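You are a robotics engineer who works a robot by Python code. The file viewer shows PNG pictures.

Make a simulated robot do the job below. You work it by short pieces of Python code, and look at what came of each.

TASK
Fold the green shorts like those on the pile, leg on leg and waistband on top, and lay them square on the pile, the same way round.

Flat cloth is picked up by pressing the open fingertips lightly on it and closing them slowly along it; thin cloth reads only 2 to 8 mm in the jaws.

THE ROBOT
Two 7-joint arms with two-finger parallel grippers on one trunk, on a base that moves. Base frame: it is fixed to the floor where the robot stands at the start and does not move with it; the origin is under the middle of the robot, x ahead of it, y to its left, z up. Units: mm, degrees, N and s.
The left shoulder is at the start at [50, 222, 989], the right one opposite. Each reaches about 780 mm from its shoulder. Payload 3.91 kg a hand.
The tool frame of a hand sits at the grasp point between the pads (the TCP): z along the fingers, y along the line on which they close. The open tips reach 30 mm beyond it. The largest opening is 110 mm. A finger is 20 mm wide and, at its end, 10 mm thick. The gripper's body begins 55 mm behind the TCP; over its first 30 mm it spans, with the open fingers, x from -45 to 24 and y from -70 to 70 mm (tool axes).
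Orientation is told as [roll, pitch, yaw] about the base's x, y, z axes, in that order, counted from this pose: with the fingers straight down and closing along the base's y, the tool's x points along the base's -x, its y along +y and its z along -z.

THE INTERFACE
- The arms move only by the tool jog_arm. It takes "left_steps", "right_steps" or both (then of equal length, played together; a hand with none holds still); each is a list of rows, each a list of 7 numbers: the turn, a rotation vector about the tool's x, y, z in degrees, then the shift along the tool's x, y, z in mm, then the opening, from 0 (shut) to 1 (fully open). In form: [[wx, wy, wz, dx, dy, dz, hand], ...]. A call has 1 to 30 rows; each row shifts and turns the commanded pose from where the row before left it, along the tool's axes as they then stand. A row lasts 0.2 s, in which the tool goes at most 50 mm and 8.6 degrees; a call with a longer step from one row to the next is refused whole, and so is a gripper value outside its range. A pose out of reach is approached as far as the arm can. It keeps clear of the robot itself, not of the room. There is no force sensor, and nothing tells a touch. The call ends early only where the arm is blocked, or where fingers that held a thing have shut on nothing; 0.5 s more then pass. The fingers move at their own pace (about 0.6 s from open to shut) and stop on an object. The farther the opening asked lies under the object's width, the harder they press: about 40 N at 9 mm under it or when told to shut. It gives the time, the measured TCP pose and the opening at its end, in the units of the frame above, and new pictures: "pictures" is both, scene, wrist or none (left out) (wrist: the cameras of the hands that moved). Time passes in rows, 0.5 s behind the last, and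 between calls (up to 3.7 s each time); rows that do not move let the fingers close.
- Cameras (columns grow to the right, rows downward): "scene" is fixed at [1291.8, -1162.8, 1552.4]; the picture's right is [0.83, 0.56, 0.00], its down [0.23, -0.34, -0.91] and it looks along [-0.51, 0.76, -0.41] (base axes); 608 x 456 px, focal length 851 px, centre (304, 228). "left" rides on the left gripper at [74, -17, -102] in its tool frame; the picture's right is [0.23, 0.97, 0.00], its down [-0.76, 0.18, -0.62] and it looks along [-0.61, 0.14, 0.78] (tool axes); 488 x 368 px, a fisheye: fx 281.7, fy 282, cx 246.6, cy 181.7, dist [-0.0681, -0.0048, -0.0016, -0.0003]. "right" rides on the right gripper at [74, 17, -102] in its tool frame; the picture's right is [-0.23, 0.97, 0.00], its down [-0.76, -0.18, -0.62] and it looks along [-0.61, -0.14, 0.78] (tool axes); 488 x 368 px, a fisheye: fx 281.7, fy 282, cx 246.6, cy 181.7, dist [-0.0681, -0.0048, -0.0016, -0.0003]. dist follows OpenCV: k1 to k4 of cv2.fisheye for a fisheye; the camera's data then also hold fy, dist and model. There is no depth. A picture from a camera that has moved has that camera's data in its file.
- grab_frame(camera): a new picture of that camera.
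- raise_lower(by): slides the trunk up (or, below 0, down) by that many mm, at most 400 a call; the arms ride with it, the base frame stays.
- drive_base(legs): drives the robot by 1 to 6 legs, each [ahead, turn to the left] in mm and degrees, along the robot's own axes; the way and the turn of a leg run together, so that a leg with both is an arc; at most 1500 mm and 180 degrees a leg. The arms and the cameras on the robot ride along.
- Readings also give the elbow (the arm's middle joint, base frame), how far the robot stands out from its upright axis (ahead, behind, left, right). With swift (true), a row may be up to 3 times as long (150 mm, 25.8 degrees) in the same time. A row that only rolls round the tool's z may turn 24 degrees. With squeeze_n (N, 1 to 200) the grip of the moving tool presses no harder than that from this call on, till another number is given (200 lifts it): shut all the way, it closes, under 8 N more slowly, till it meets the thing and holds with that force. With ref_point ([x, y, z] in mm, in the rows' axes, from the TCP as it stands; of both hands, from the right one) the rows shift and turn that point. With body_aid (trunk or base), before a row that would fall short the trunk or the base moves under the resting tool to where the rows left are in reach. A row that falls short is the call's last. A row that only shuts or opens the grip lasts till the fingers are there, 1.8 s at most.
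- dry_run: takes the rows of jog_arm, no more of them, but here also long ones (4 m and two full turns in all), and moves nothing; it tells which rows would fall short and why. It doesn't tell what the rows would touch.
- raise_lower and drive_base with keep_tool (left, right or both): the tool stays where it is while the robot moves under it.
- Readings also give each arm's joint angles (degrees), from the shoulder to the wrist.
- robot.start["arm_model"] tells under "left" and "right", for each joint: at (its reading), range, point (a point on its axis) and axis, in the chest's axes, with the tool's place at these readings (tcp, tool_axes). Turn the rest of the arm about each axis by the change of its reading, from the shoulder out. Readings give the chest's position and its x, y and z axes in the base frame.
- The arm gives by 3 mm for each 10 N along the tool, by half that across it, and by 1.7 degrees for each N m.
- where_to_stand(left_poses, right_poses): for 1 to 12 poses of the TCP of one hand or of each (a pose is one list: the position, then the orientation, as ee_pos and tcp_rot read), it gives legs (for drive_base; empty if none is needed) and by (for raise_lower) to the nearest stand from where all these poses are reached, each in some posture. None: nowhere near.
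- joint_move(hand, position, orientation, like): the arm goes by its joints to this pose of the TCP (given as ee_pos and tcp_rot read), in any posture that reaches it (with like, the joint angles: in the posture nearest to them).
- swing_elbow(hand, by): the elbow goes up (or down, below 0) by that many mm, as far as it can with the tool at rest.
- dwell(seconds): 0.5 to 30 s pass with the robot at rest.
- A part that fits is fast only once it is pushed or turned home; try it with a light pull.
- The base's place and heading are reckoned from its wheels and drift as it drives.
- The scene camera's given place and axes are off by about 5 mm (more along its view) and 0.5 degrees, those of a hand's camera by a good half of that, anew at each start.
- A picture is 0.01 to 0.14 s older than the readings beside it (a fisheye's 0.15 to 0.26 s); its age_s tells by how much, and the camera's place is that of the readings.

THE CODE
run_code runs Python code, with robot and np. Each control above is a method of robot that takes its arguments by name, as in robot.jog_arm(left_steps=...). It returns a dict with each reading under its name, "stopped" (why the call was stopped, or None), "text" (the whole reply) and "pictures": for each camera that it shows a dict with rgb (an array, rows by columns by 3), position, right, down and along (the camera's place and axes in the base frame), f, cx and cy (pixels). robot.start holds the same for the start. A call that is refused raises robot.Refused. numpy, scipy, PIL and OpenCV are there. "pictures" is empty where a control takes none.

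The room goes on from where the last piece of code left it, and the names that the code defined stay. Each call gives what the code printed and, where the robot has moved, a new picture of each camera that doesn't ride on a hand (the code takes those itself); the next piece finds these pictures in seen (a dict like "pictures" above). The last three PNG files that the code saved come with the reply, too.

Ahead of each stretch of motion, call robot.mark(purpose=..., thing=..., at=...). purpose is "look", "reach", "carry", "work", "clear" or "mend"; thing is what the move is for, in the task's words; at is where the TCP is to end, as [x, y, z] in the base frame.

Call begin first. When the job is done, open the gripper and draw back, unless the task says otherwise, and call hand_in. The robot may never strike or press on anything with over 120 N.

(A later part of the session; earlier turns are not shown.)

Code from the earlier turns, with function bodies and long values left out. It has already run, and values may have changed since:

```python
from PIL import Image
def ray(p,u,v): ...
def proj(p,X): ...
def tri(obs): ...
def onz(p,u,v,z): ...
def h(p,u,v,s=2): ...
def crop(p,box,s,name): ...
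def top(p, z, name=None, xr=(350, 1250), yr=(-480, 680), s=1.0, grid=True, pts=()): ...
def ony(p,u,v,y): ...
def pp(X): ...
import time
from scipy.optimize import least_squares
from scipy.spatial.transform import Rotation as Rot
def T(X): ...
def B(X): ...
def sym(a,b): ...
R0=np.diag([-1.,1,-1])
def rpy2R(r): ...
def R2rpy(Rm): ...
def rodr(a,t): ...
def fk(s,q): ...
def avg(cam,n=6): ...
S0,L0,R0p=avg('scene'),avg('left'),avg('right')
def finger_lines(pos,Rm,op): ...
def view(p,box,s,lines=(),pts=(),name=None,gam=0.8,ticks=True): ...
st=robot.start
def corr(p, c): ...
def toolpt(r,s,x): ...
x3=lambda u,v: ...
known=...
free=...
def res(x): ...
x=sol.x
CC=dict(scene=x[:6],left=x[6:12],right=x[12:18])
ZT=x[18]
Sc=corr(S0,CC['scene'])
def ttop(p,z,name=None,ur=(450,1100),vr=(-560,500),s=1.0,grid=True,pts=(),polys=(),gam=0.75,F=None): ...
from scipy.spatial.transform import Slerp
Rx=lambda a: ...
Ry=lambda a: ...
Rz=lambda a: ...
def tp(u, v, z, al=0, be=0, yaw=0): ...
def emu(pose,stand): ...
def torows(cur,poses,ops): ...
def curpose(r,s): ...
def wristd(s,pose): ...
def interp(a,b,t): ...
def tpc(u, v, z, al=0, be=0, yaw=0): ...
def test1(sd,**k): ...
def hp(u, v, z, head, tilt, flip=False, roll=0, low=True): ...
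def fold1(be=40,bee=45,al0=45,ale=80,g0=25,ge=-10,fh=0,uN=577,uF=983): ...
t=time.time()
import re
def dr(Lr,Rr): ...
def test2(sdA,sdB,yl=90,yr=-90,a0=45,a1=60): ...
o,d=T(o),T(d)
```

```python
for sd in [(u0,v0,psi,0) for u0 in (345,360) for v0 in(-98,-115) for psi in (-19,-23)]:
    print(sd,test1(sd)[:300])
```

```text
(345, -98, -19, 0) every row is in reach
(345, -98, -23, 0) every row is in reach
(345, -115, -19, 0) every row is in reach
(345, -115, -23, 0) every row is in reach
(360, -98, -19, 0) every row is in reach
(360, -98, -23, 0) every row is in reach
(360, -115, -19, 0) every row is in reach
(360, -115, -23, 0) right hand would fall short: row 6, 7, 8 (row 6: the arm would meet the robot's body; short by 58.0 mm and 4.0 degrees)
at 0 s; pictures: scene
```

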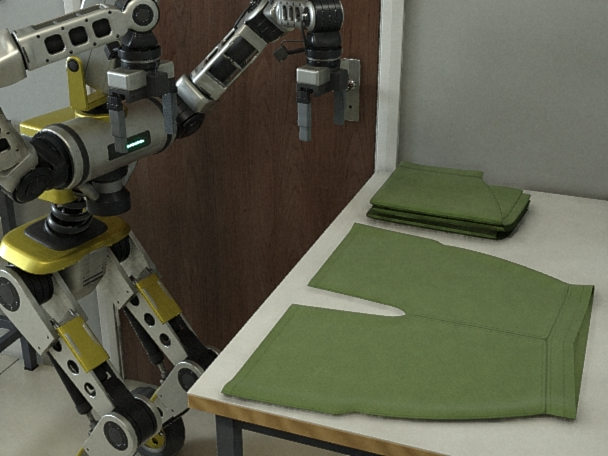

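```python
robot.mark(purpose='reach',thing='green shorts',at=[float(a) for a in B([577,97,ZT+30])])
r=robot.drive_base(legs=[[364,-8.5]]);print(r['text'])
def snap(n=4):
    return {c:corr(avg(c,n),CC[c]) for c in('scene','left','right')}
Q1=snap();r1=r
fl=finger_lines(*curpose(r,'left'),r['left_opening']);fr=finger_lines(*curpose(r,'right'),r['right_opening'])
view(Q1['scene'],(200,20,608,260),3,np.r_[fl,fr],name='a.png')
view(Q1['left'],(0,0,488,280),3,name='b.png');view(Q1['right'],(0,0,488,280),3,name='c.png')
```

```text
time: 2.5
left_ee_pos: [838.0, 70.4, 1067.1]
left_tcp_rot: [-0.1, -0.1, -7.9]
left_opening: 110.0
left_joint angles: [142.5, 22.9, -125.0, 72.1, -43.0, 97.4, -142.8]
left_elbow: [628.0, 262.0, 1205.0]
right_ee_pos: [638.1, -217.5, 1104.3]
right_tcp_rot: [-0.2, 0.1, -8.0]
right_opening: 110.0
right_joint angles: [155.2, 36.9, -109.9, 100.6, -36.6, 103.4, -119.1]
right_elbow: [462.0, -430.0, 1213.0]
trunk travel left (down, up): [-231.0, 251.0]
robot x, y, heading: [356.7, -24.7, -7.9]
stands out: [510.0, 290.0, 400.0, 460.0]
chest position: [355.5, -26.2, 989.2]
chest axes: [[0.9905, -0.1375, 0.0], [0.1375, 0.9905, 0.0002], [0.0, -0.0002, 1.0]]
at 2 s; pictures: scene, a.png, b.png, c.png
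```

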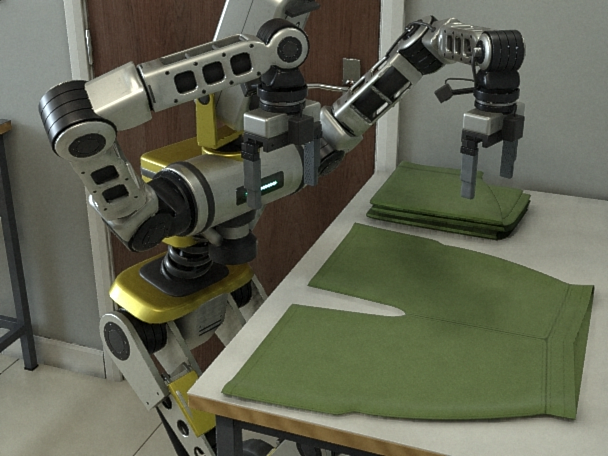

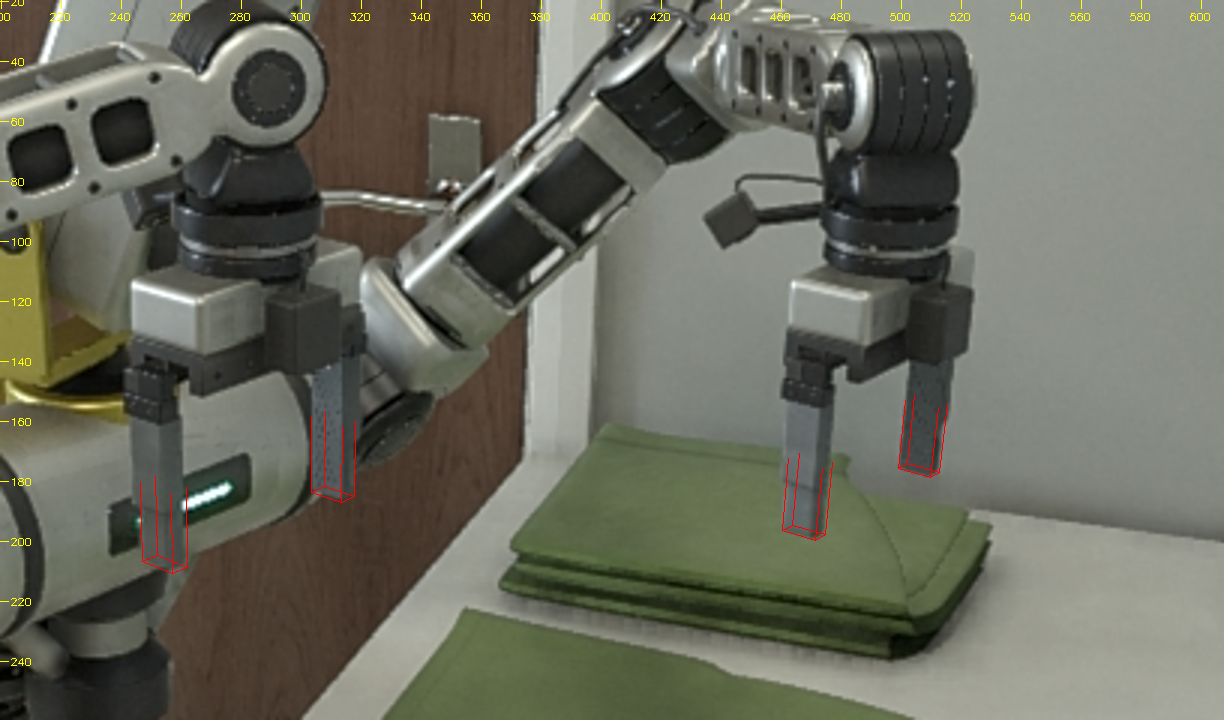

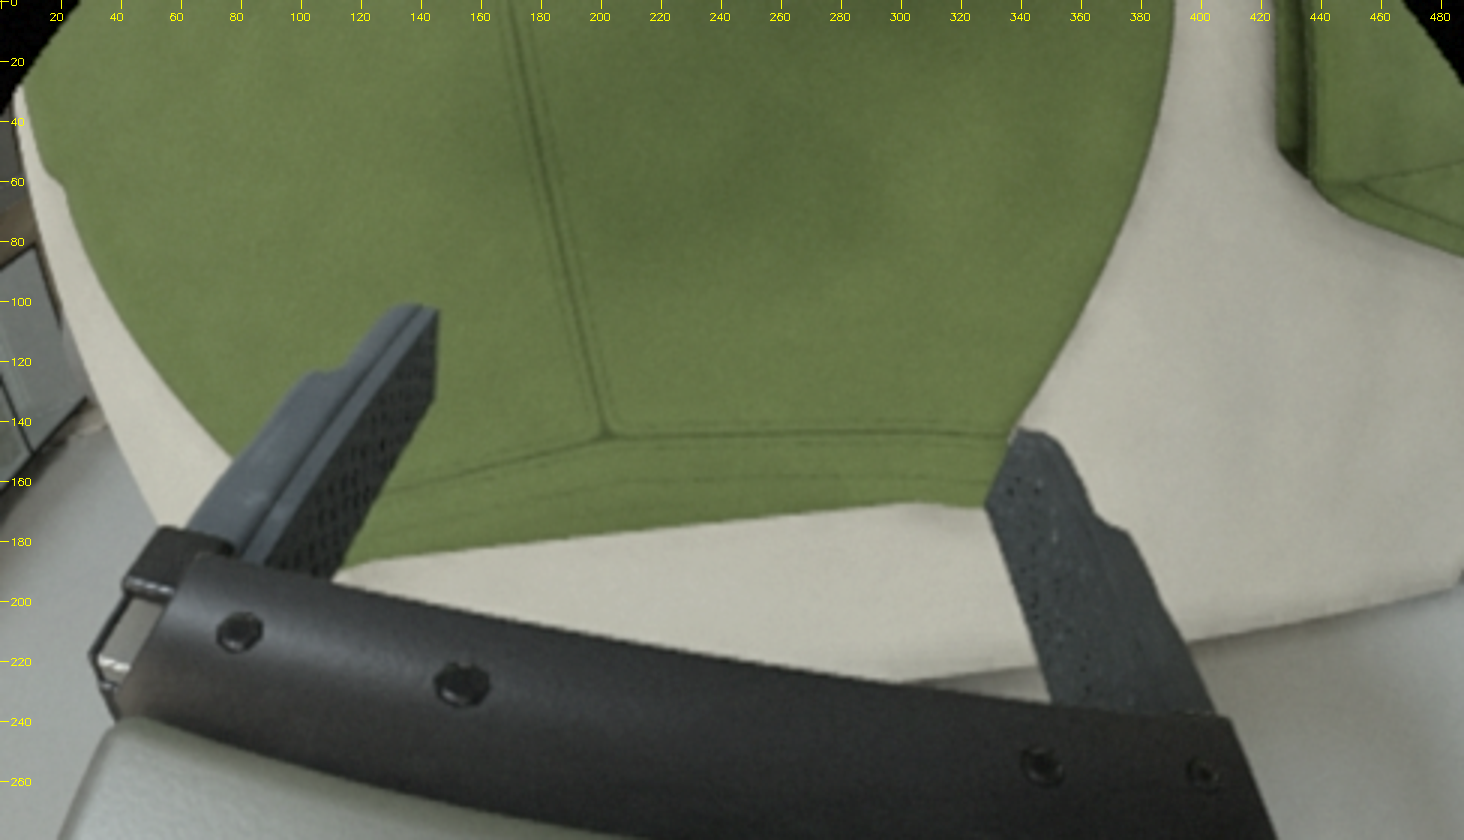

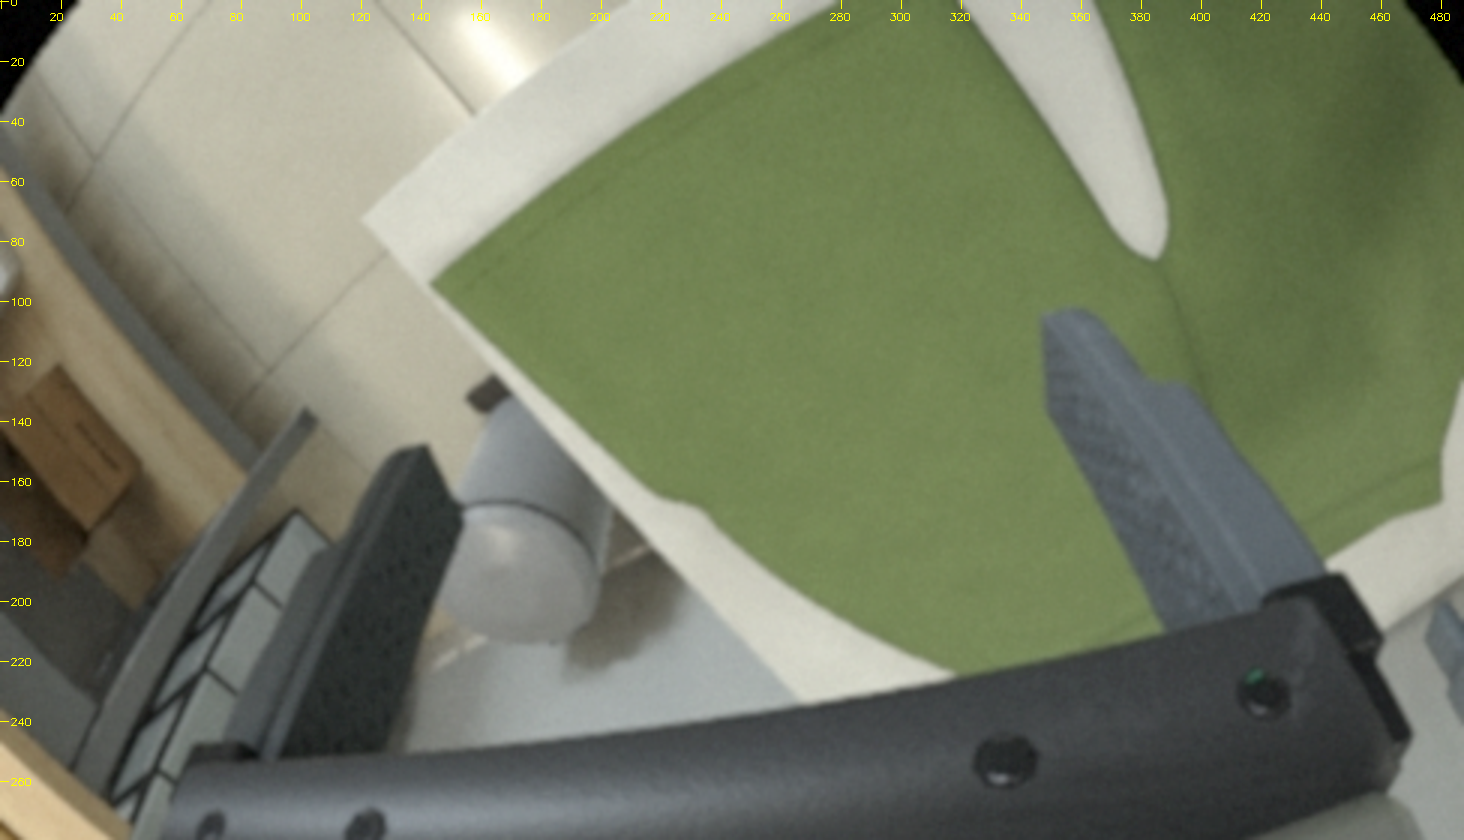

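```python
ref=[(540,122.3),(540,-158.7),(540.3,-228.1),(540,-507),(728.8,-188.3),(959.5,-183),(1018.2,24.6),(1020.7,-386.4),(977,13.4),(487.9,-513.7)]
ttop(Q1['left'],822,'a.png',ur=(450,1250),s=1.2,pts=ref)
ttop(Q1['right'],822,'b.png',ur=(450,1250),s=1.2,pts=ref)
for nm,o in dict(crotch=[(Q1['scene'],405,314),(Q1['right'],*x3(1156,260))],cf=[(Q1['scene'],546,338.5),(Q1['left'],*x3(606,435))],RO=[(Q1['scene'],220.3,391.8),(Q1['right'],*x3(429,285))],TC=[(Q1['scene'],186.5,392.3),(Q1['right'],*x3(359,218))],WL=[(Q1['scene'],593.5,284.7),(Q1['right'],*x3(1443,501))]).items():
    X,e=tri(o);print(nm,T(X).round(1),e)
```

```text
crotch [ 730.3 -194.9  822.7] [array([-0.,  0.]), array([0., 0.])]
cf [ 959.1 -192.7  825. ] [array([-0.6,  0.2]), array([0.3, 0.6])]
RO [ 543.3 -510.6  827.9] [array([0.9, 0.1]), array([-0.8, -0.3])]
TC [ 492.  -519.6  819.9] [array([0.1, 0. ]), array([-0.1, -0. ])]
WL [ 1.0182e+03 -2.0000e-01  8.3680e+02] [array([ 0.1, -0.2]), array([-0.1, -0.1])]
at 2 s; pictures: a.png, b.png
```

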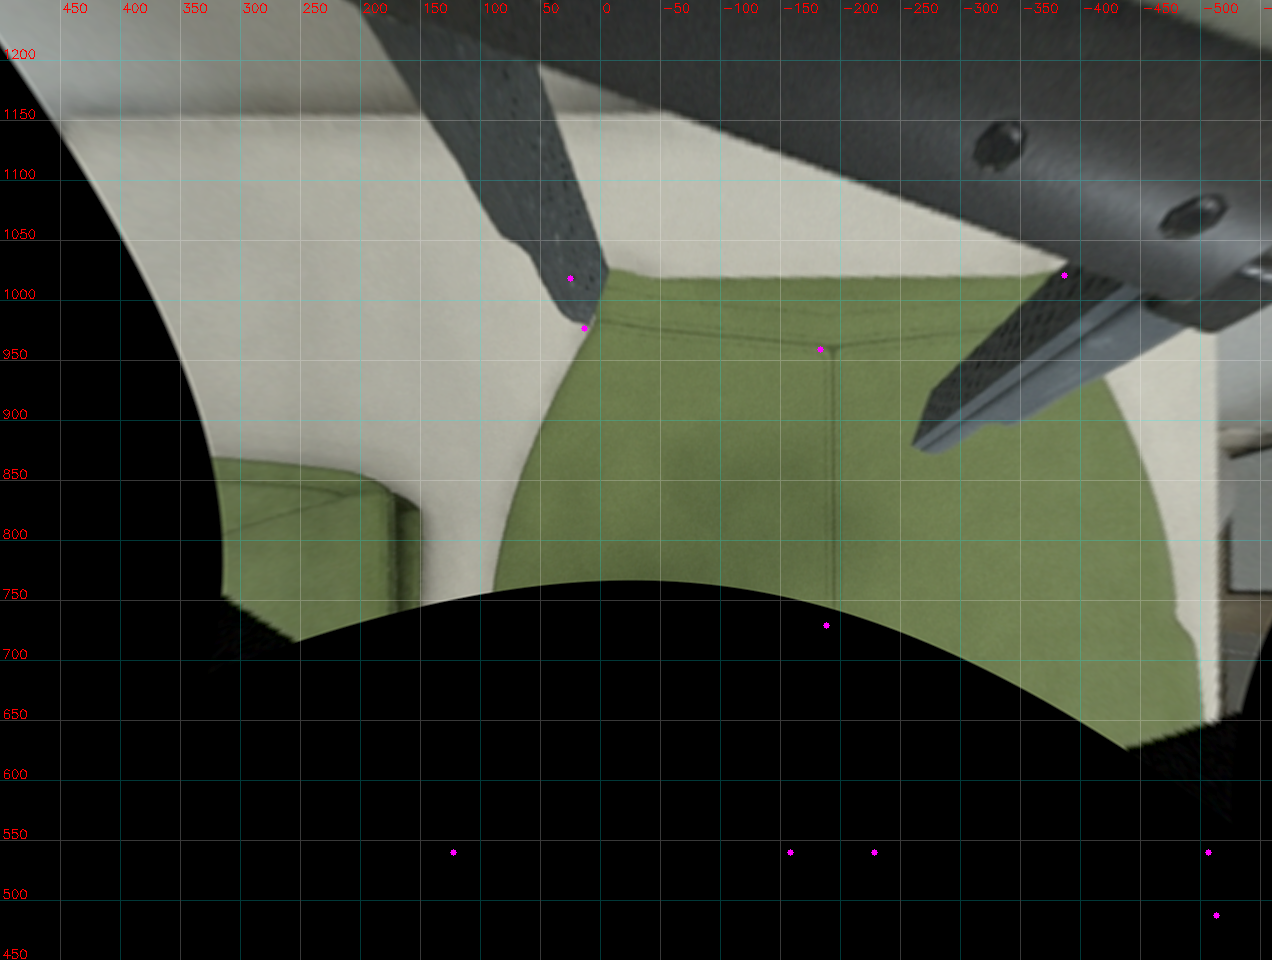

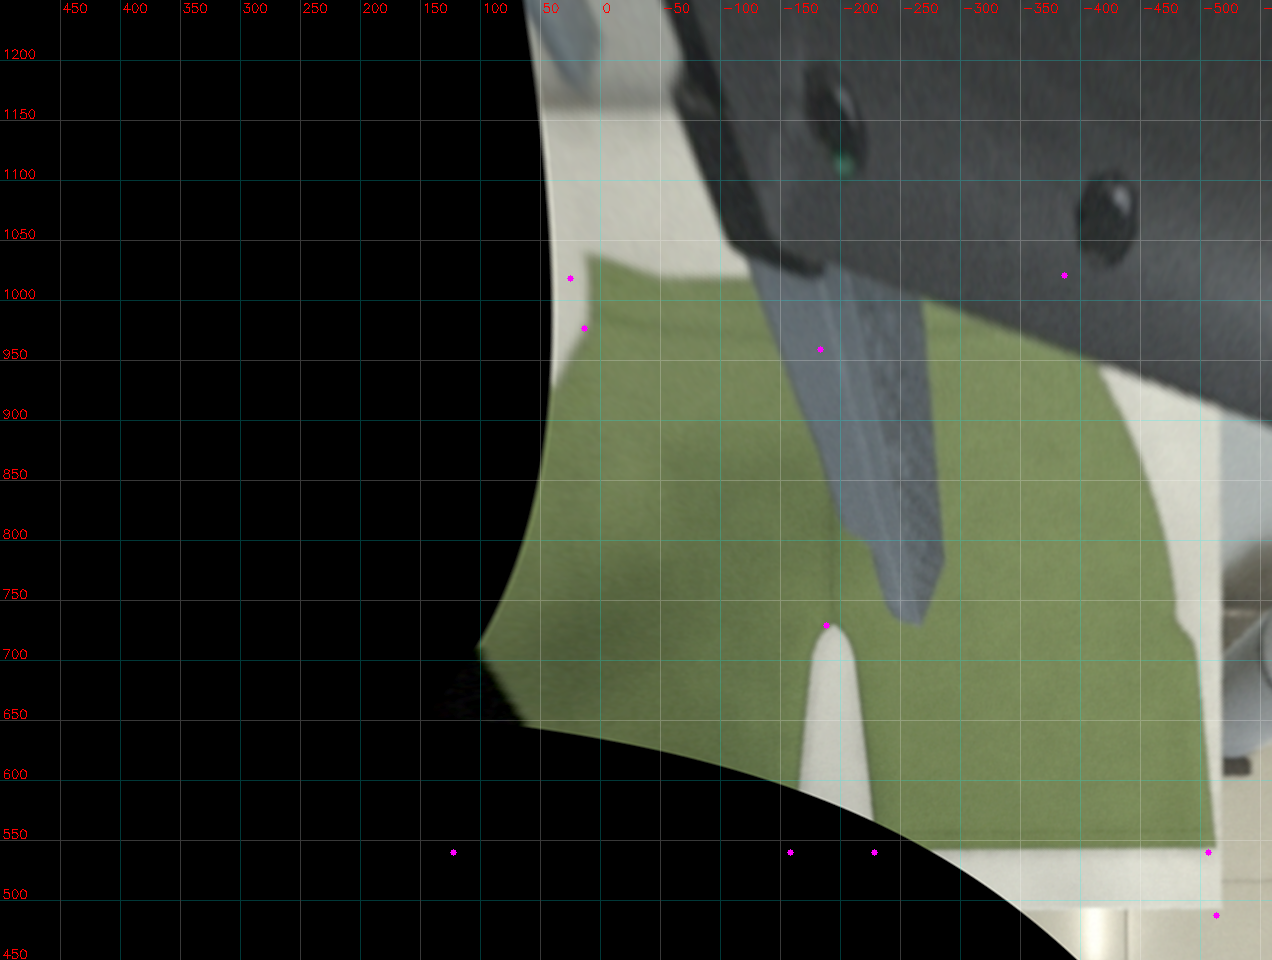

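```python
from scipy.interpolate import PchipInterpolator, CubicSpline
FR=dict(th=12.5,o=np.zeros(3))   # table axes -> reckoned base frame
def toB(pose): M=Rz(FR['th']);return M@pose[0]+FR['o'],M@pose[1]
def toT(pose): M=Rz(-FR['th']);return M@(pose[0]-FR['o']),M@pose[1]
def tipT(r,s):
    p,Rm=toT(curpose(r,s));return p+30*Rm[:,2]
def spl(keys,ts,n,ease=.35):
    ts=np.array(ts,float)/ts[-1];x=np.arange(1,n+1)/n;x=(1-ease)*x+ease*(3*x**2-2*x**3)
    Pp=np.array([k[0] for k in keys]);pos=(PchipInterpolator(ts,Pp)(x) if len(keys)>2 else Pp[0]+np.outer(x,Pp[1]-Pp[0]))
    Rs=Slerp(ts,Rot.from_matrix([k[1] for k in keys]))(np.clip(x,0,1)).as_matrix()
    return list(zip(pos,Rs))
CMD={s:curpose(r,s) for s in('left','right')};OP=dict(left=110.,right=110.)
def mk(s,poses,ops=None,start=None):
    ops=[OP[s]]*len(poses) if ops is None else ops
    return torows(start or CMD[s],[toB(p) for p in poses],[min(1,max(0,o/110)) for o in ops])
def lim(rows): a=np.array(rows);return np.linalg.norm(a[:,:3],axis=1).max().round(1),np.linalg.norm(a[:,3:6],axis=1).max().round(1)
def status(r):
    print('t',r['time'],'stopped',r['stopped'],'chest',r['chest position'])
    for s in('left','right'):
        p,Rm=curpose(r,s);e=Rm.T@(p-CMD[s][0])
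        print(s,'tip',tipT(r,s).round(1),'meas-cmd',(p-CMD[s][0]).round(1),'rot',np.degrees(Rot.from_matrix(CMD[s][1].T@Rm).as_rotvec()).round(1),'open',r[s+'_opening'],'elbow',T(r[s+'_elbow']).round(),'q',r[s+'_joint angles'])
def go(Lp=None,Rp=None,Lo=None,Ro=None,dry=False,**kw):
    global r
    a={}
    if Lp is not None: a['left_steps']=mk('left',Lp,Lo)
    if Rp is not None: a['right_steps']=mk('right',Rp,Ro)
    if dry:
        print([lim(v) for v in a.values()],robot.dry_run(**a)['text']);return
    r=robot.jog_arm(**a,**kw)
    for s,pp_,oo in(('left',Lp,Lo),('right',Rp,Ro)):
        if pp_ is not None:
            CMD[s]=toB(pp_[-1])
            if oo is not None: OP[s]=oo[-1]
    status(r);return r
cT=lambda s:toT(CMD[s])
NH=hp(580,96,ZT+45,115,45);FH=hp(990,-24,ZT+50,0,40)
l0,r0=cT('left'),cT('right')
Lk=[l0,(np.array([900,-60,1000.]),Ry(-18)@Rz(80)@R0),FH];Rk=[r0,(np.array([615,-110,1010.]),interp(r0,NH,.6)[1]),NH]
n=28
Lp=spl(Lk,[0,.5,1],n,.15);Rp=spl(Rk,[0,.55,1],n,.5)
Lo=list(np.linspace(110,56,n+1)[1:]);Ro=list(np.linspace(110,50,n+1)[1:])
Lo=list(np.interp(np.arange(n),[0,8,20],[110,110,56]));Ro=list(np.interp(np.arange(n),[0,8,20],[110,110,50]))
go(Lp,Rp,Lo,Ro,dry=True)
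```

```text
[(np.float64(7.8), np.float64(10.0)), (np.float64(3.0), np.float64(21.4))] every row is in reach
at 2 s; pictures: scene
```

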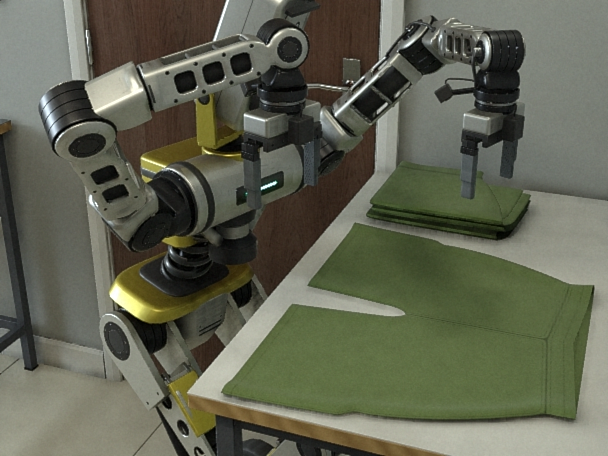

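```python
robot.mark(purpose='reach',thing='green shorts: hem corner and waistband corner of the left leg',at=[float(a) for a in toB(NH)[0]])
go(Lp,Rp,Lo,Ro)
Q2=snap();r2=r
def fls(r): return np.r_[finger_lines(*curpose(r,'left'),r['left_opening']),finger_lines(*curpose(r,'right'),r['right_opening'])]
view(Q2['scene'],(200,60,608,360),3,fls(r),name='a.png')
view(Q2['left'],(0,0,488,280),3,name='b.png');view(Q2['right'],(0,0,488,280),3,name='c.png')
```

```text
t 9.4 stopped None chest [356.2, -26.2, 989.5]
left tip [998.8 -24.3 872.6] meas-cmd [1.1 0.1 0.4] rot [-0.3 -0.  -0. ] open 55.6 elbow [ 713.  222. 1090.] q [121.6, 48.4, -123.2, 99.3, -110.4, 64.3, 76.4]
right tip [577.6 102.7 867.3] meas-cmd [ 0.5  0.5 -0.5] rot [ 0.2 -0.1 -0.1] open 49.9 elbow [ 605. -324. 1041.] q [100.7, -17.2, -91.1, 89.9, -52.3, 48.1, -40.5]
at 9 s; pictures: scene, a.png, b.png, c.png
```

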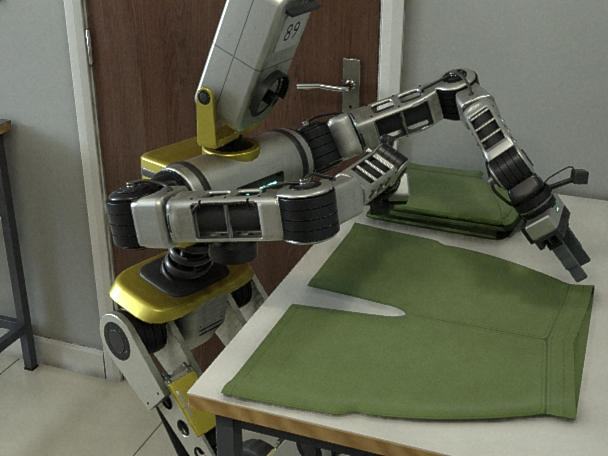

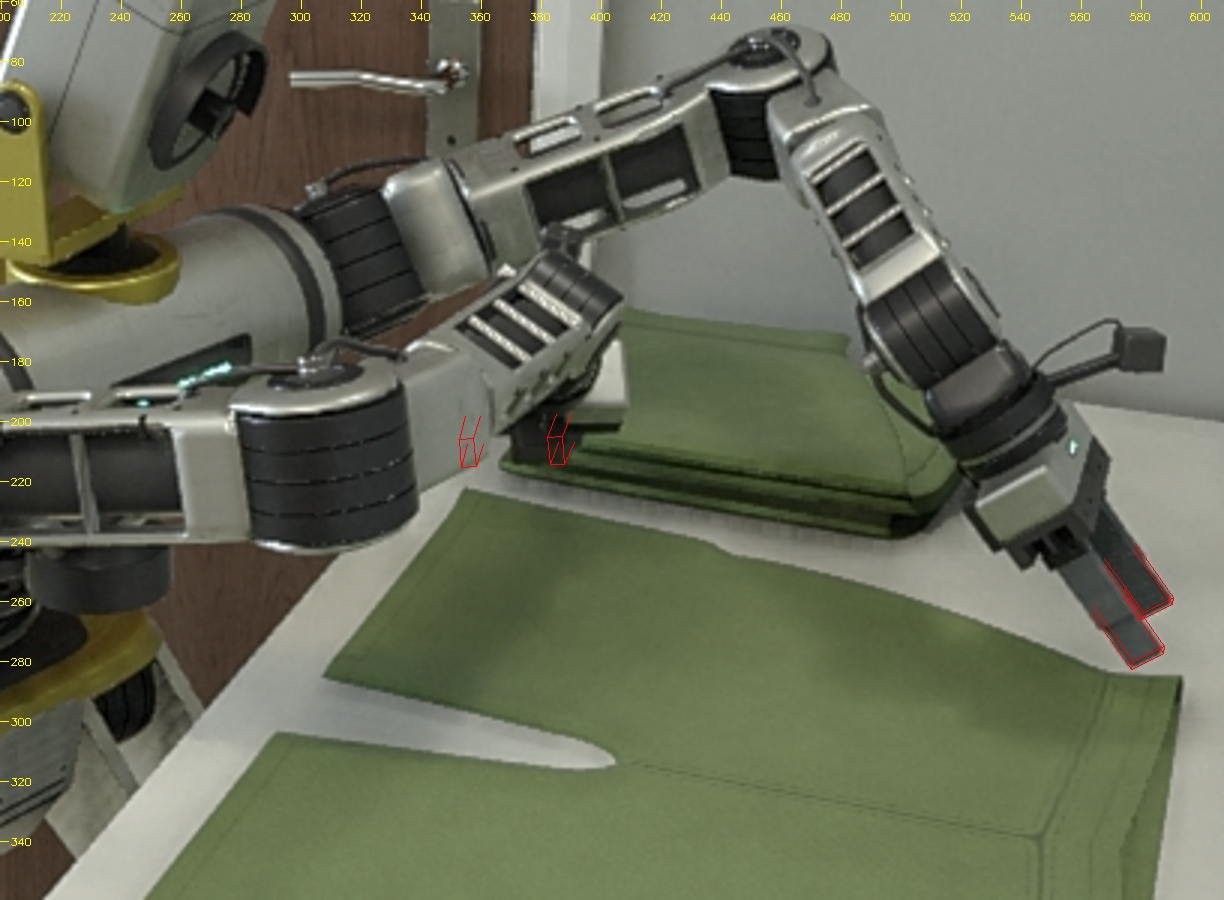

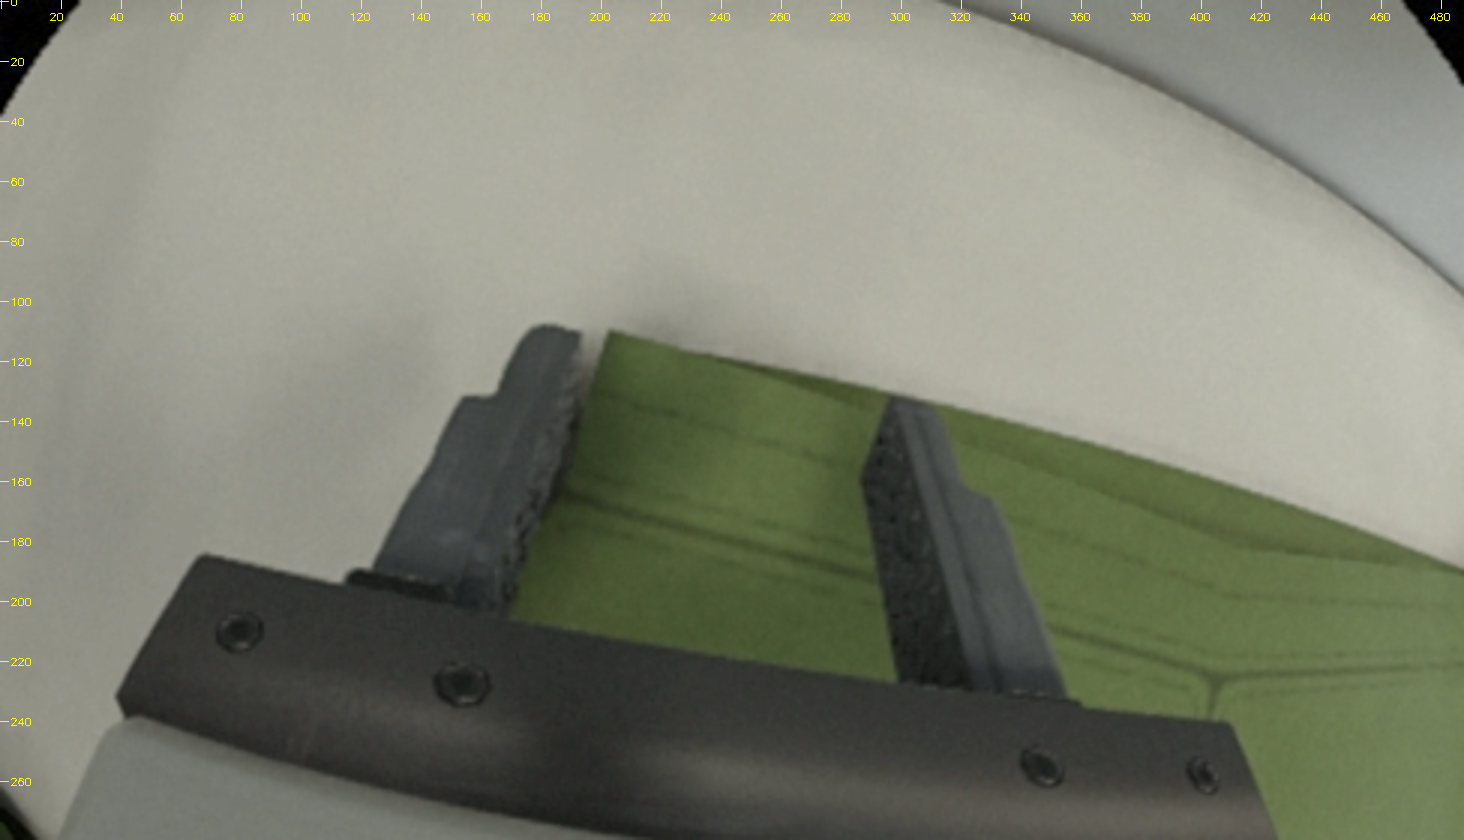

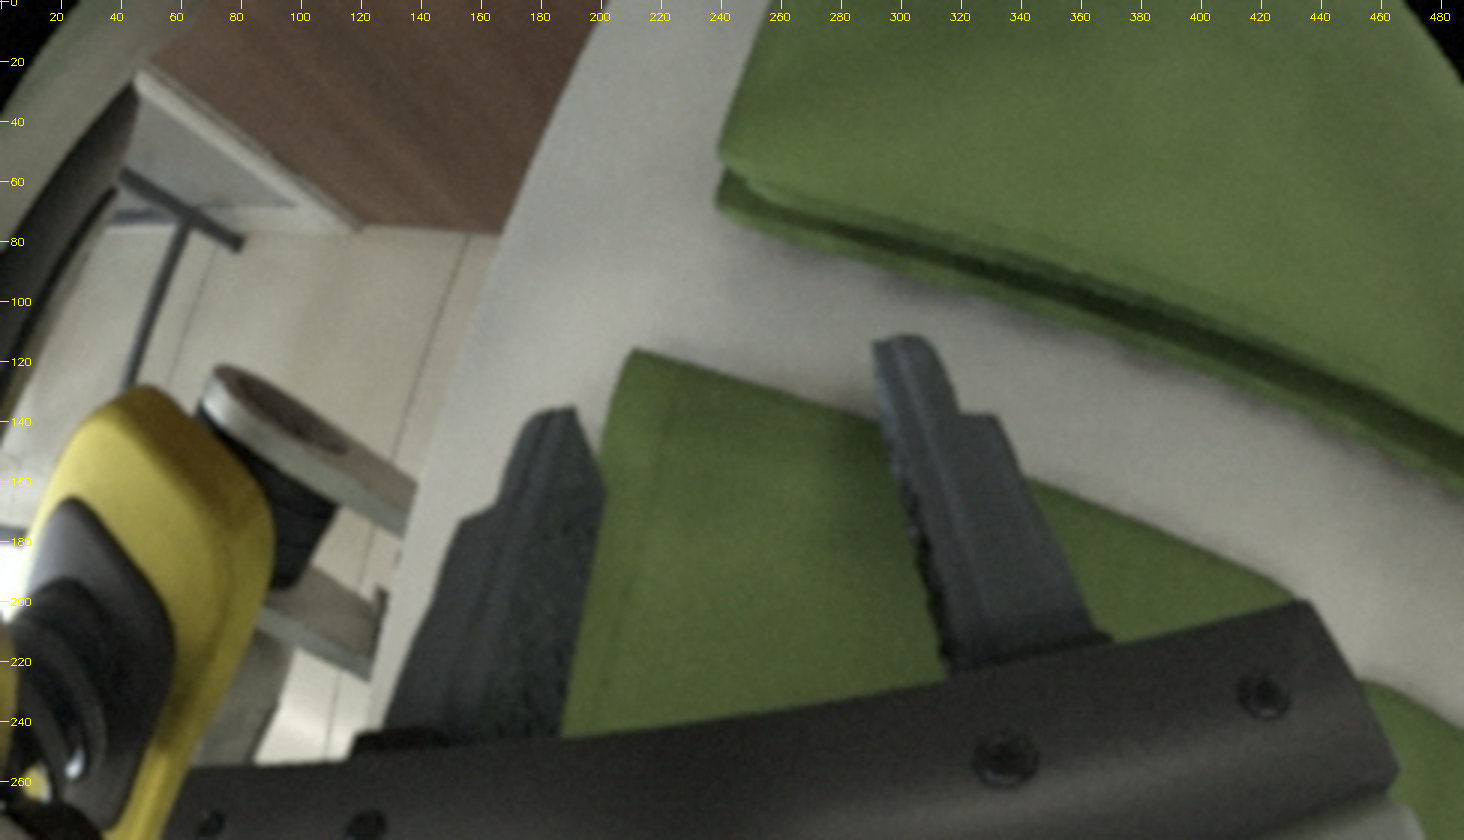

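```python
def uncorr(p,c):
    M2=np.stack([p['right'],p['down'],p['along']],1);M=M2@Rot.from_rotvec(np.radians(c[:3])).as_matrix().T
    q=dict(p);q['position']=p['position']-M@c[3:6];q['right'],q['down'],q['along']=M.T;return q
RAW={'L0':L0,'R0':R0p,'L1':uncorr(Q1['left'],CC['left']),'R1':uncorr(Q1['right'],CC['right']),'L2':uncorr(Q2['left'],CC['left']),'R2':uncorr(Q2['right'],CC['right']),'S':S0}
def odo(X,o): return Rz(o[2])@np.asarray(X,float)+[o[0],o[1],0]
def odocam(p,o):
    q=dict(p);q['position']=odo(p['position'],o)
    for k in('right','down','along'): q[k]=Rz(o[2])@p[k]
    return q
kn0=[(k if k=='S' else k+'0',X,uv) for k,X,uv in known]
kn=[('S',toolpt(r1,'left',[0,-60,30]),(467.0,197.2)),('S',toolpt(r1,'left',[0,60,30]),(505.8,176.0)),('S',toolpt(r1,'right',[0,-60,30]),(253.8,207.2)),('S',toolpt(r1,'right',[0,60,30]),(310,183.8)),
('L2',toolpt(r2,'left',[10,-27.8,30]),x3(582,331)),('L2',toolpt(r2,'left',[10,27.8,30]),x3(893,396)),('L2',toolpt(r2,'left',[-10,27.8,30]),x3(861,477)),
('R2',toolpt(r2,'right',[10,-25,30]),x3(576,406)),('R2',toolpt(r2,'right',[-10,-25,30]),x3(607,490)),('R2',toolpt(r2,'right',[10,25,30]),x3(871,342))]
fr2={n:{(k if k=='S' else k+'0'):v for k,v in d.items()} for n,d in free.items()}
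fr2['LO']['R2']=x3(635,348);fr2['RO']['R1']=x3(429,285);fr2['TC']['R1']=x3(359,218)
fr2['crotch']={'S':(405,314),'R1':x3(1156,260)};fr2['cf']={'S':(546,338.5),'L1':x3(606,435),'L2':x3(1215,680)};fr2['WL']={'S':(593.5,284.7),'R1':x3(1443,501),'L2':x3(609,329)}
names2=list(fr2)
def cams(x):
    C={}
    for k,p in RAW.items():
        q=corr(p,x[{'S':0,'L':6,'R':12}[k[0]]:][:6]);C[k]=odocam(q,x[19:22]) if k[-1]=='0' else q
    return C
x0=np.r_[x[:19],0,0,0];C=cams(x0)
X0=np.array([tri([(C[k],*v) for k,v in fr2[n].items()])[0] for n in names2])
def res2(x):
    C=cams(x);X=dict(zip(names2,x[22:].reshape(-1,3)));zt=x[18]
    r=[x[0:6]/[.6,.6,.6,7,7,10],x[6:12]/[.3,.3,.3,3,3,5],x[12:18]/[.3,.3,.3,3,3,5],x[19:22]/[5,5,.5]]
    for k,Xk,uv in kn0: r.append((proj(C[k],odo(Xk,x[19:22]))-uv)/(.6 if k=='S' else 1.5))
    for k,Xk,uv in kn: r.append((proj(C[k],Xk)-uv)/(.6 if k=='S' else 1.5))
    for n in names2:
        for k,uv in fr2[n].items(): r.append((proj(C[k],X[n])-uv)/(2 if n in('TL','PW1','PW2','FR','FL') else (1.2 if k[-1]=='2' else .6)))
    r.append([(X['TC'][2]-zt)/.3,(X['TL'][2]-zt)/.3,(X['LO'][2]-X['RO'][2])/1.5,(X['LI'][2]-X['RI'][2])/1,(X['LI'][2]-zt-5)/2,X['FR'][2]/5,X['FL'][2]/5])
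    return np.concatenate([np.ravel(a) for a in r])
sol2=least_squares(res2,np.r_[x0,X0.ravel()]);x2=sol2.x
print(sol2.cost,x2[:18].reshape(3,6).round(2),x2[18:22],np.sqrt(np.linalg.inv(sol2.jac.T@sol2.jac)[18,18]))
X2=dict(zip(names2,x2[22:].reshape(-1,3)))
for n in names2: print(n,T(X2[n]).round(1))
CC=dict(scene=x2[:6],left=x2[6:12],right=x2[12:18]);C=cams(x2)
def fingT(pose,op):
    p,Rm=pose;return [[p+Rm@[a,sg*(op/2+b),30] for a,b in((-10,0),(10,0),(10,10),(-10,10),(-10,0))] for sg in(-1,1)]
a=ttop(C['R2'],826,ur=(490,740),vr=(-30,220),s=3,polys=fingT(NH,50));b=ttop(C['L2'],830,ur=(850,1100),vr=(-150,100),s=3,polys=fingT(FH,56))
Image.fromarray(np.hstack([a,b])).save('a.png')
```

```text
45.23312491433406 [[-0.68  0.22 -0.19  6.81  1.92  3.23]
 [-0.28  0.16  0.05  1.81  0.74 -0.71]
 [-0.25  0.42  0.09 -0.24 -2.33  7.4 ]] [ 8.16718993e+02  1.17903174e+00 -3.84293501e+00  2.18592325e-01] 1.1763262204599363
LO [540.5 121.5 826.1]
LI [ 542.  -160.8  821.7]
RI [ 542.5 -230.2  821.8]
RO [ 544.2 -511.3  826.1]
TC [ 492.2 -519.7  816.7]
TL [487.5 445.7 816.7]
PW1 [556.2 424.5 857.2]
PW2 [746.4 423.1 859.6]
FR [ 541.  -481.4   -0.6]
FL [537.5 408.   -0. ]
crotch [ 731.6 -194.8  822.1]
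cf [ 960.9 -192.8  824.8]
WL [1.0192e+03 5.0000e-01 8.3700e+02]
at 9 s; pictures: a.png
```

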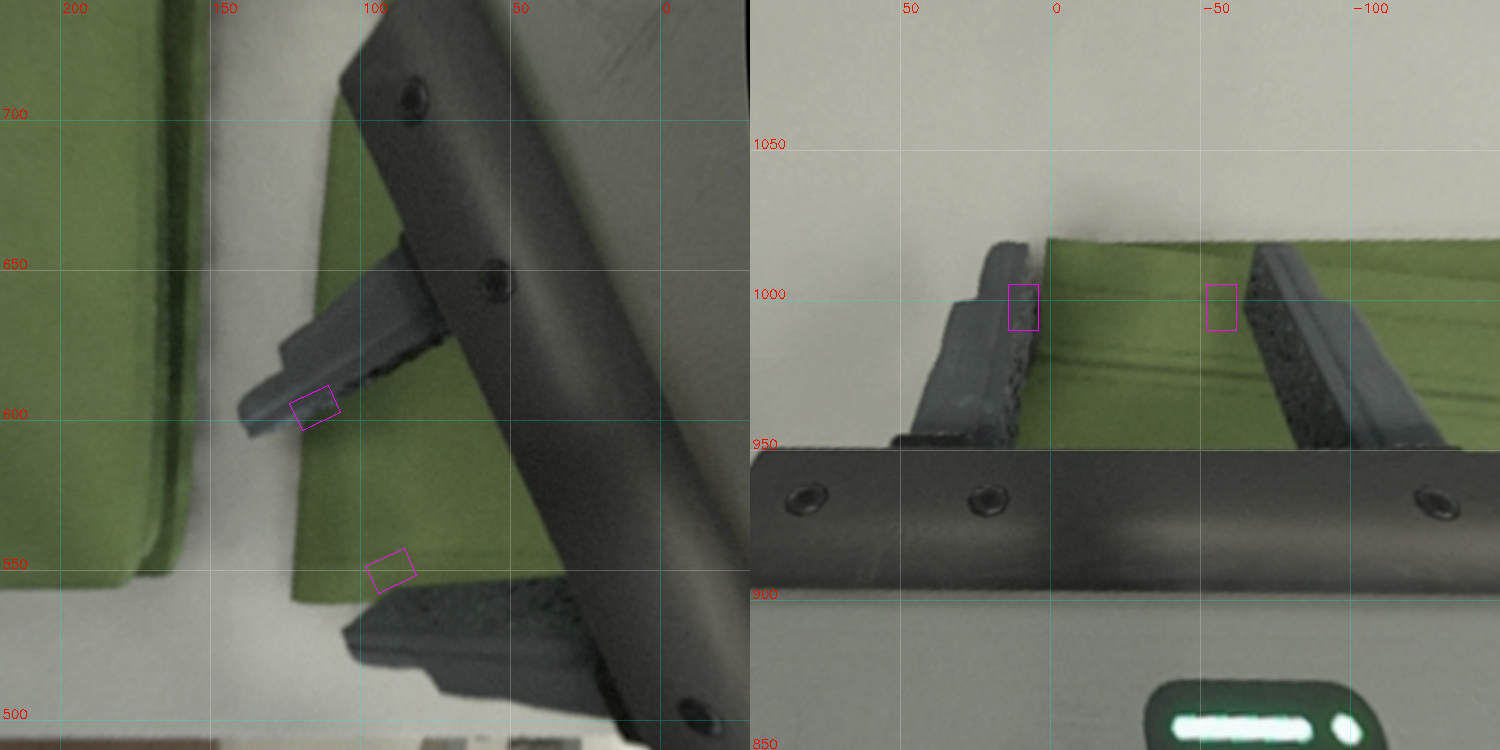

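```python
ZT=816.7
NG=hp(582,94,ZT+0.5,115,45);FG=hp(989,-24,ZT+0.5,0,40)
tt=[.3,.58,.8,.92,.97,1]
go([interp(cT('left'),FG,t) for t in tt],[interp(cT('right'),NG,t) for t in tt])
def wr(n=3,box=(60,20,428,280),s=2):
    global Q
    Q=snap(n)
    a=view(Q['left'],box,s);b=view(Q['right'],box,s);Image.fromarray(np.hstack([a,b])).save('w.png')
wr()
```

```text
t 11.1 stopped None chest [355.4, -26.6, 988.8]
left tip [997.7 -24.9 829.4] meas-cmd [ 0.9 -0.5  5.6] rot [-0.4  0.6 -0.2] open 55.6 elbow [ 721.  222. 1066.] q [114.9, 49.4, -122.2, 100.6, -117.8, 62.2, 81.3]
right tip [579.3 101.  828.8] meas-cmd [0.2 0.5 4.3] rot [ 0.   0.5 -0. ] open 49.9 elbow [ 608. -325. 1018.] q [96.3, -17.1, -95.5, 90.3, -54.7, 44.8, -42.6]
at 11 s; pictures: scene, w.png
```

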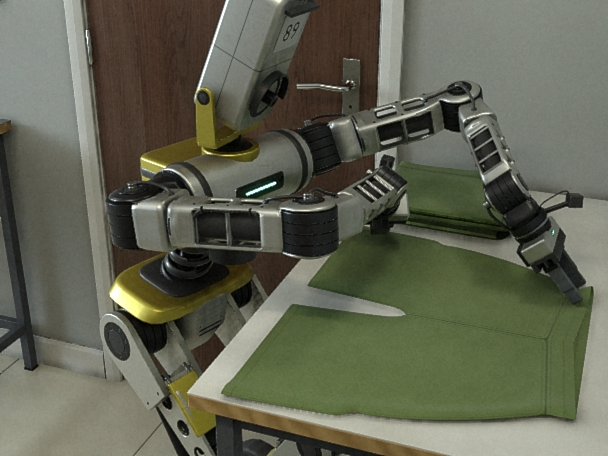

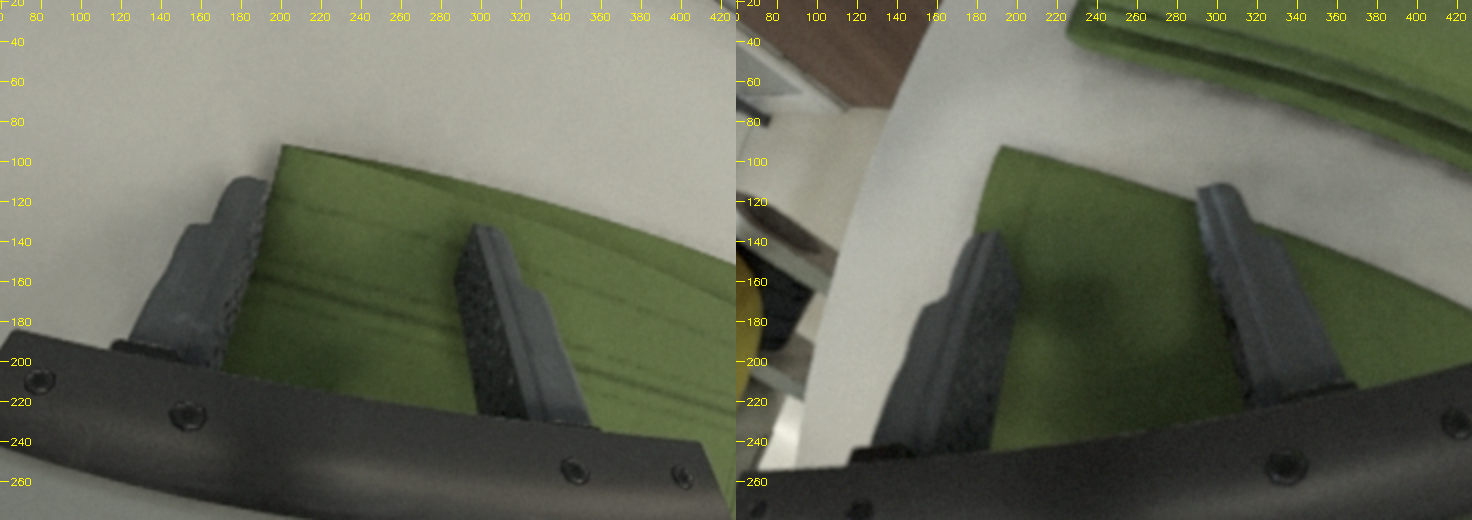

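```python
robot.mark(purpose='work',thing='green shorts: pinch hem corner and waistband corner',at=[float(a) for a in toB(NG)[0]])
def sh(p,d): return (p[0]+np.asarray(d,float),p[1])
wl=list(np.linspace(56,13,11)[1:])+[0,0,0];wr_=list(np.linspace(50,13,11)[1:])+[0,0,0]
ax=np.array([np.cos(np.radians(25)),np.sin(np.radians(25)),0])
Lp=[sh(FG,[0,-(56-max(w,10))/2,2.8]) for w in wl];Rp=[sh(NG,ax*(50-max(w,10))/2*.8+[0,0,1.8]) for w in wr_]
go(Lp,Rp,wl,wr_)
wr()
view(Q['scene'],(280,160,608,360),4,name='a.png')
```

```text
t 13.9 stopped None chest [355.5, -26.5, 988.6]
left tip [997.2 -47.4 830.5] meas-cmd [ 0.5 -0.4  4. ] rot [0.  0.3 0.1] open 6.2 elbow [ 730.  203. 1069.] q [113.7, 45.3, -120.8, 98.6, -116.8, 63.8, 82.6]
right tip [594.2 107.1 828.9] meas-cmd [ 0.6 -0.2  2.6] rot [-0.3  0.5  0.1] open 1.8 elbow [ 609. -318. 1012.] q [95.3, -18.5, -95.0, 86.0, -54.2, 46.9, -44.8]
at 14 s; pictures: scene, w.png, a.png
```

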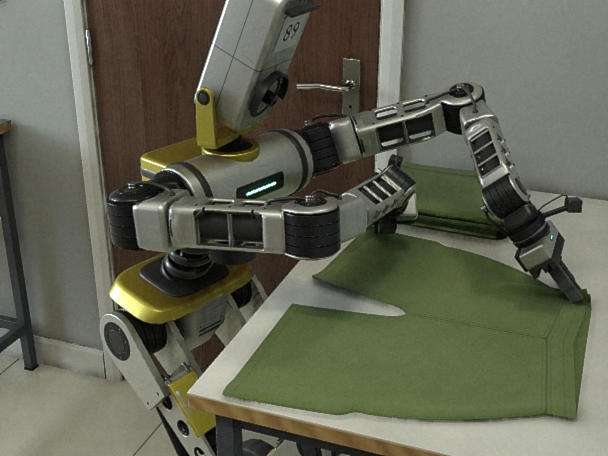

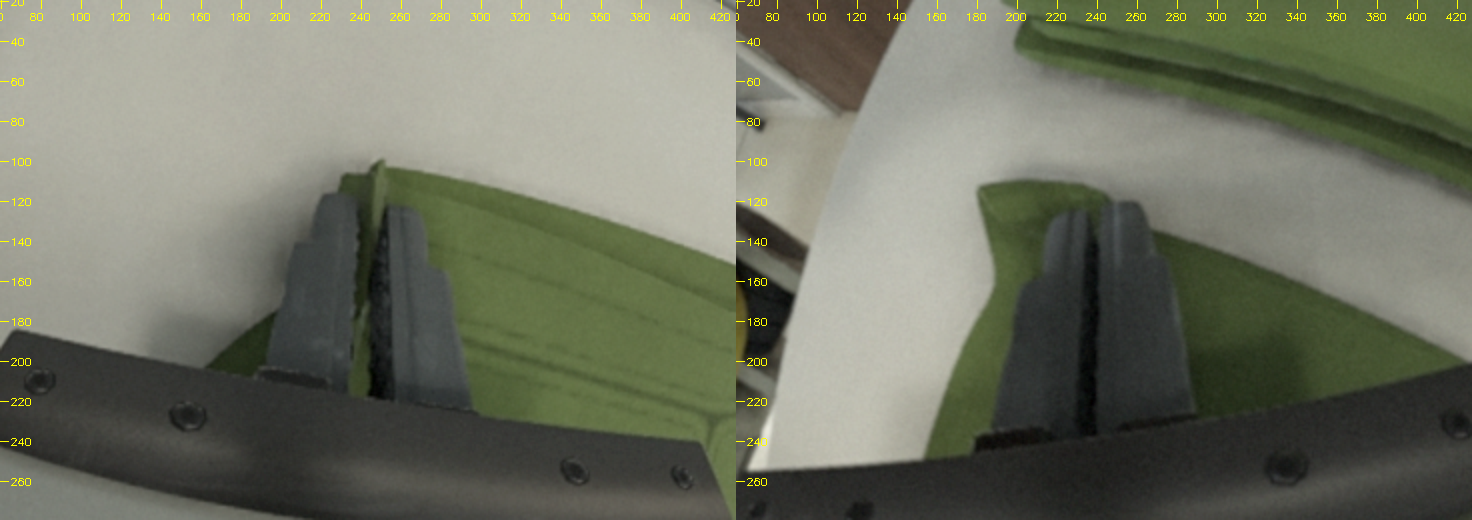

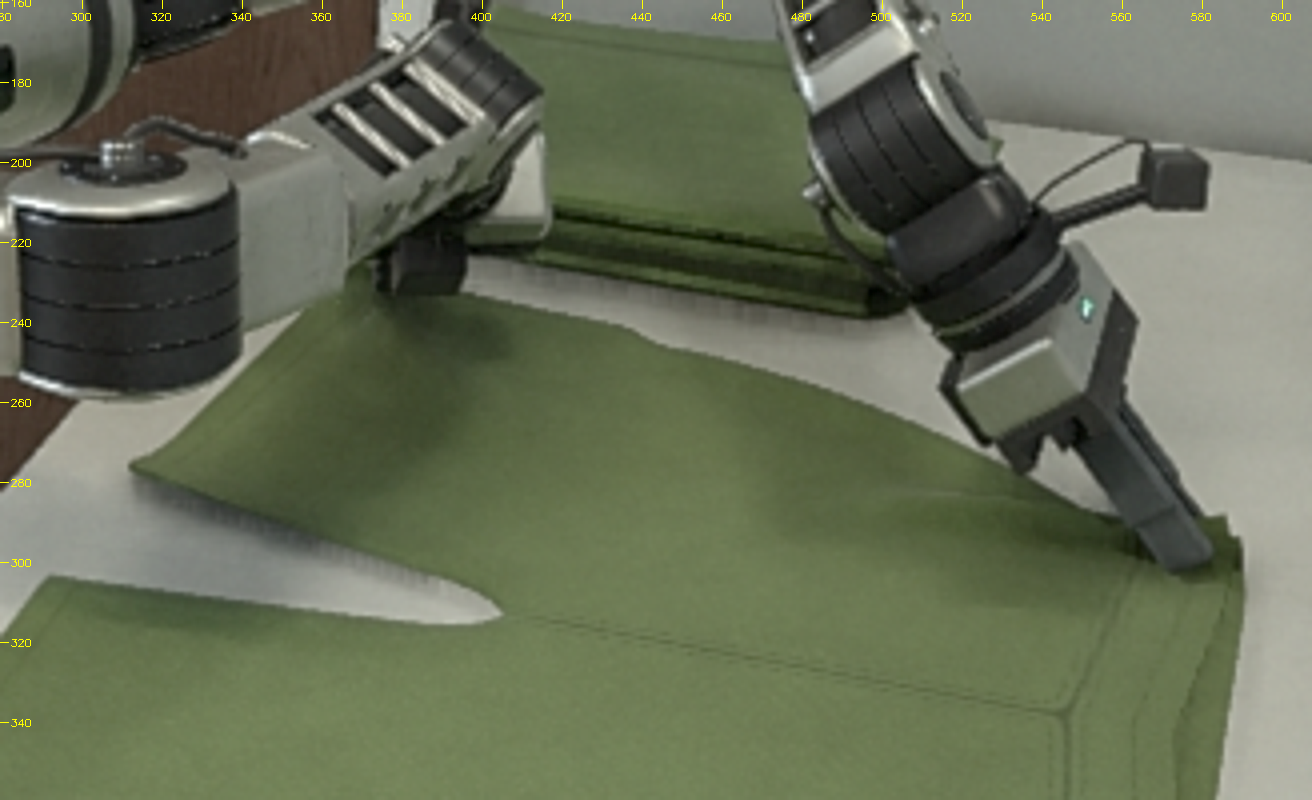

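```python
Q=snap(8)
a=view(Q['left'],(170,80,320,240),5,gam=.6);b=view(Q['right'],(160,80,310,240),5,gam=.6);Image.fromarray(np.hstack([a,b])).save('w.png')
ttop(Q['scene'],823,'a.png',s=1.3,pts=[T(X2[k]) for k in('LO','LI','RI','RO','crotch','cf')])
```

```text
at 14 s; pictures: w.png, a.png
```

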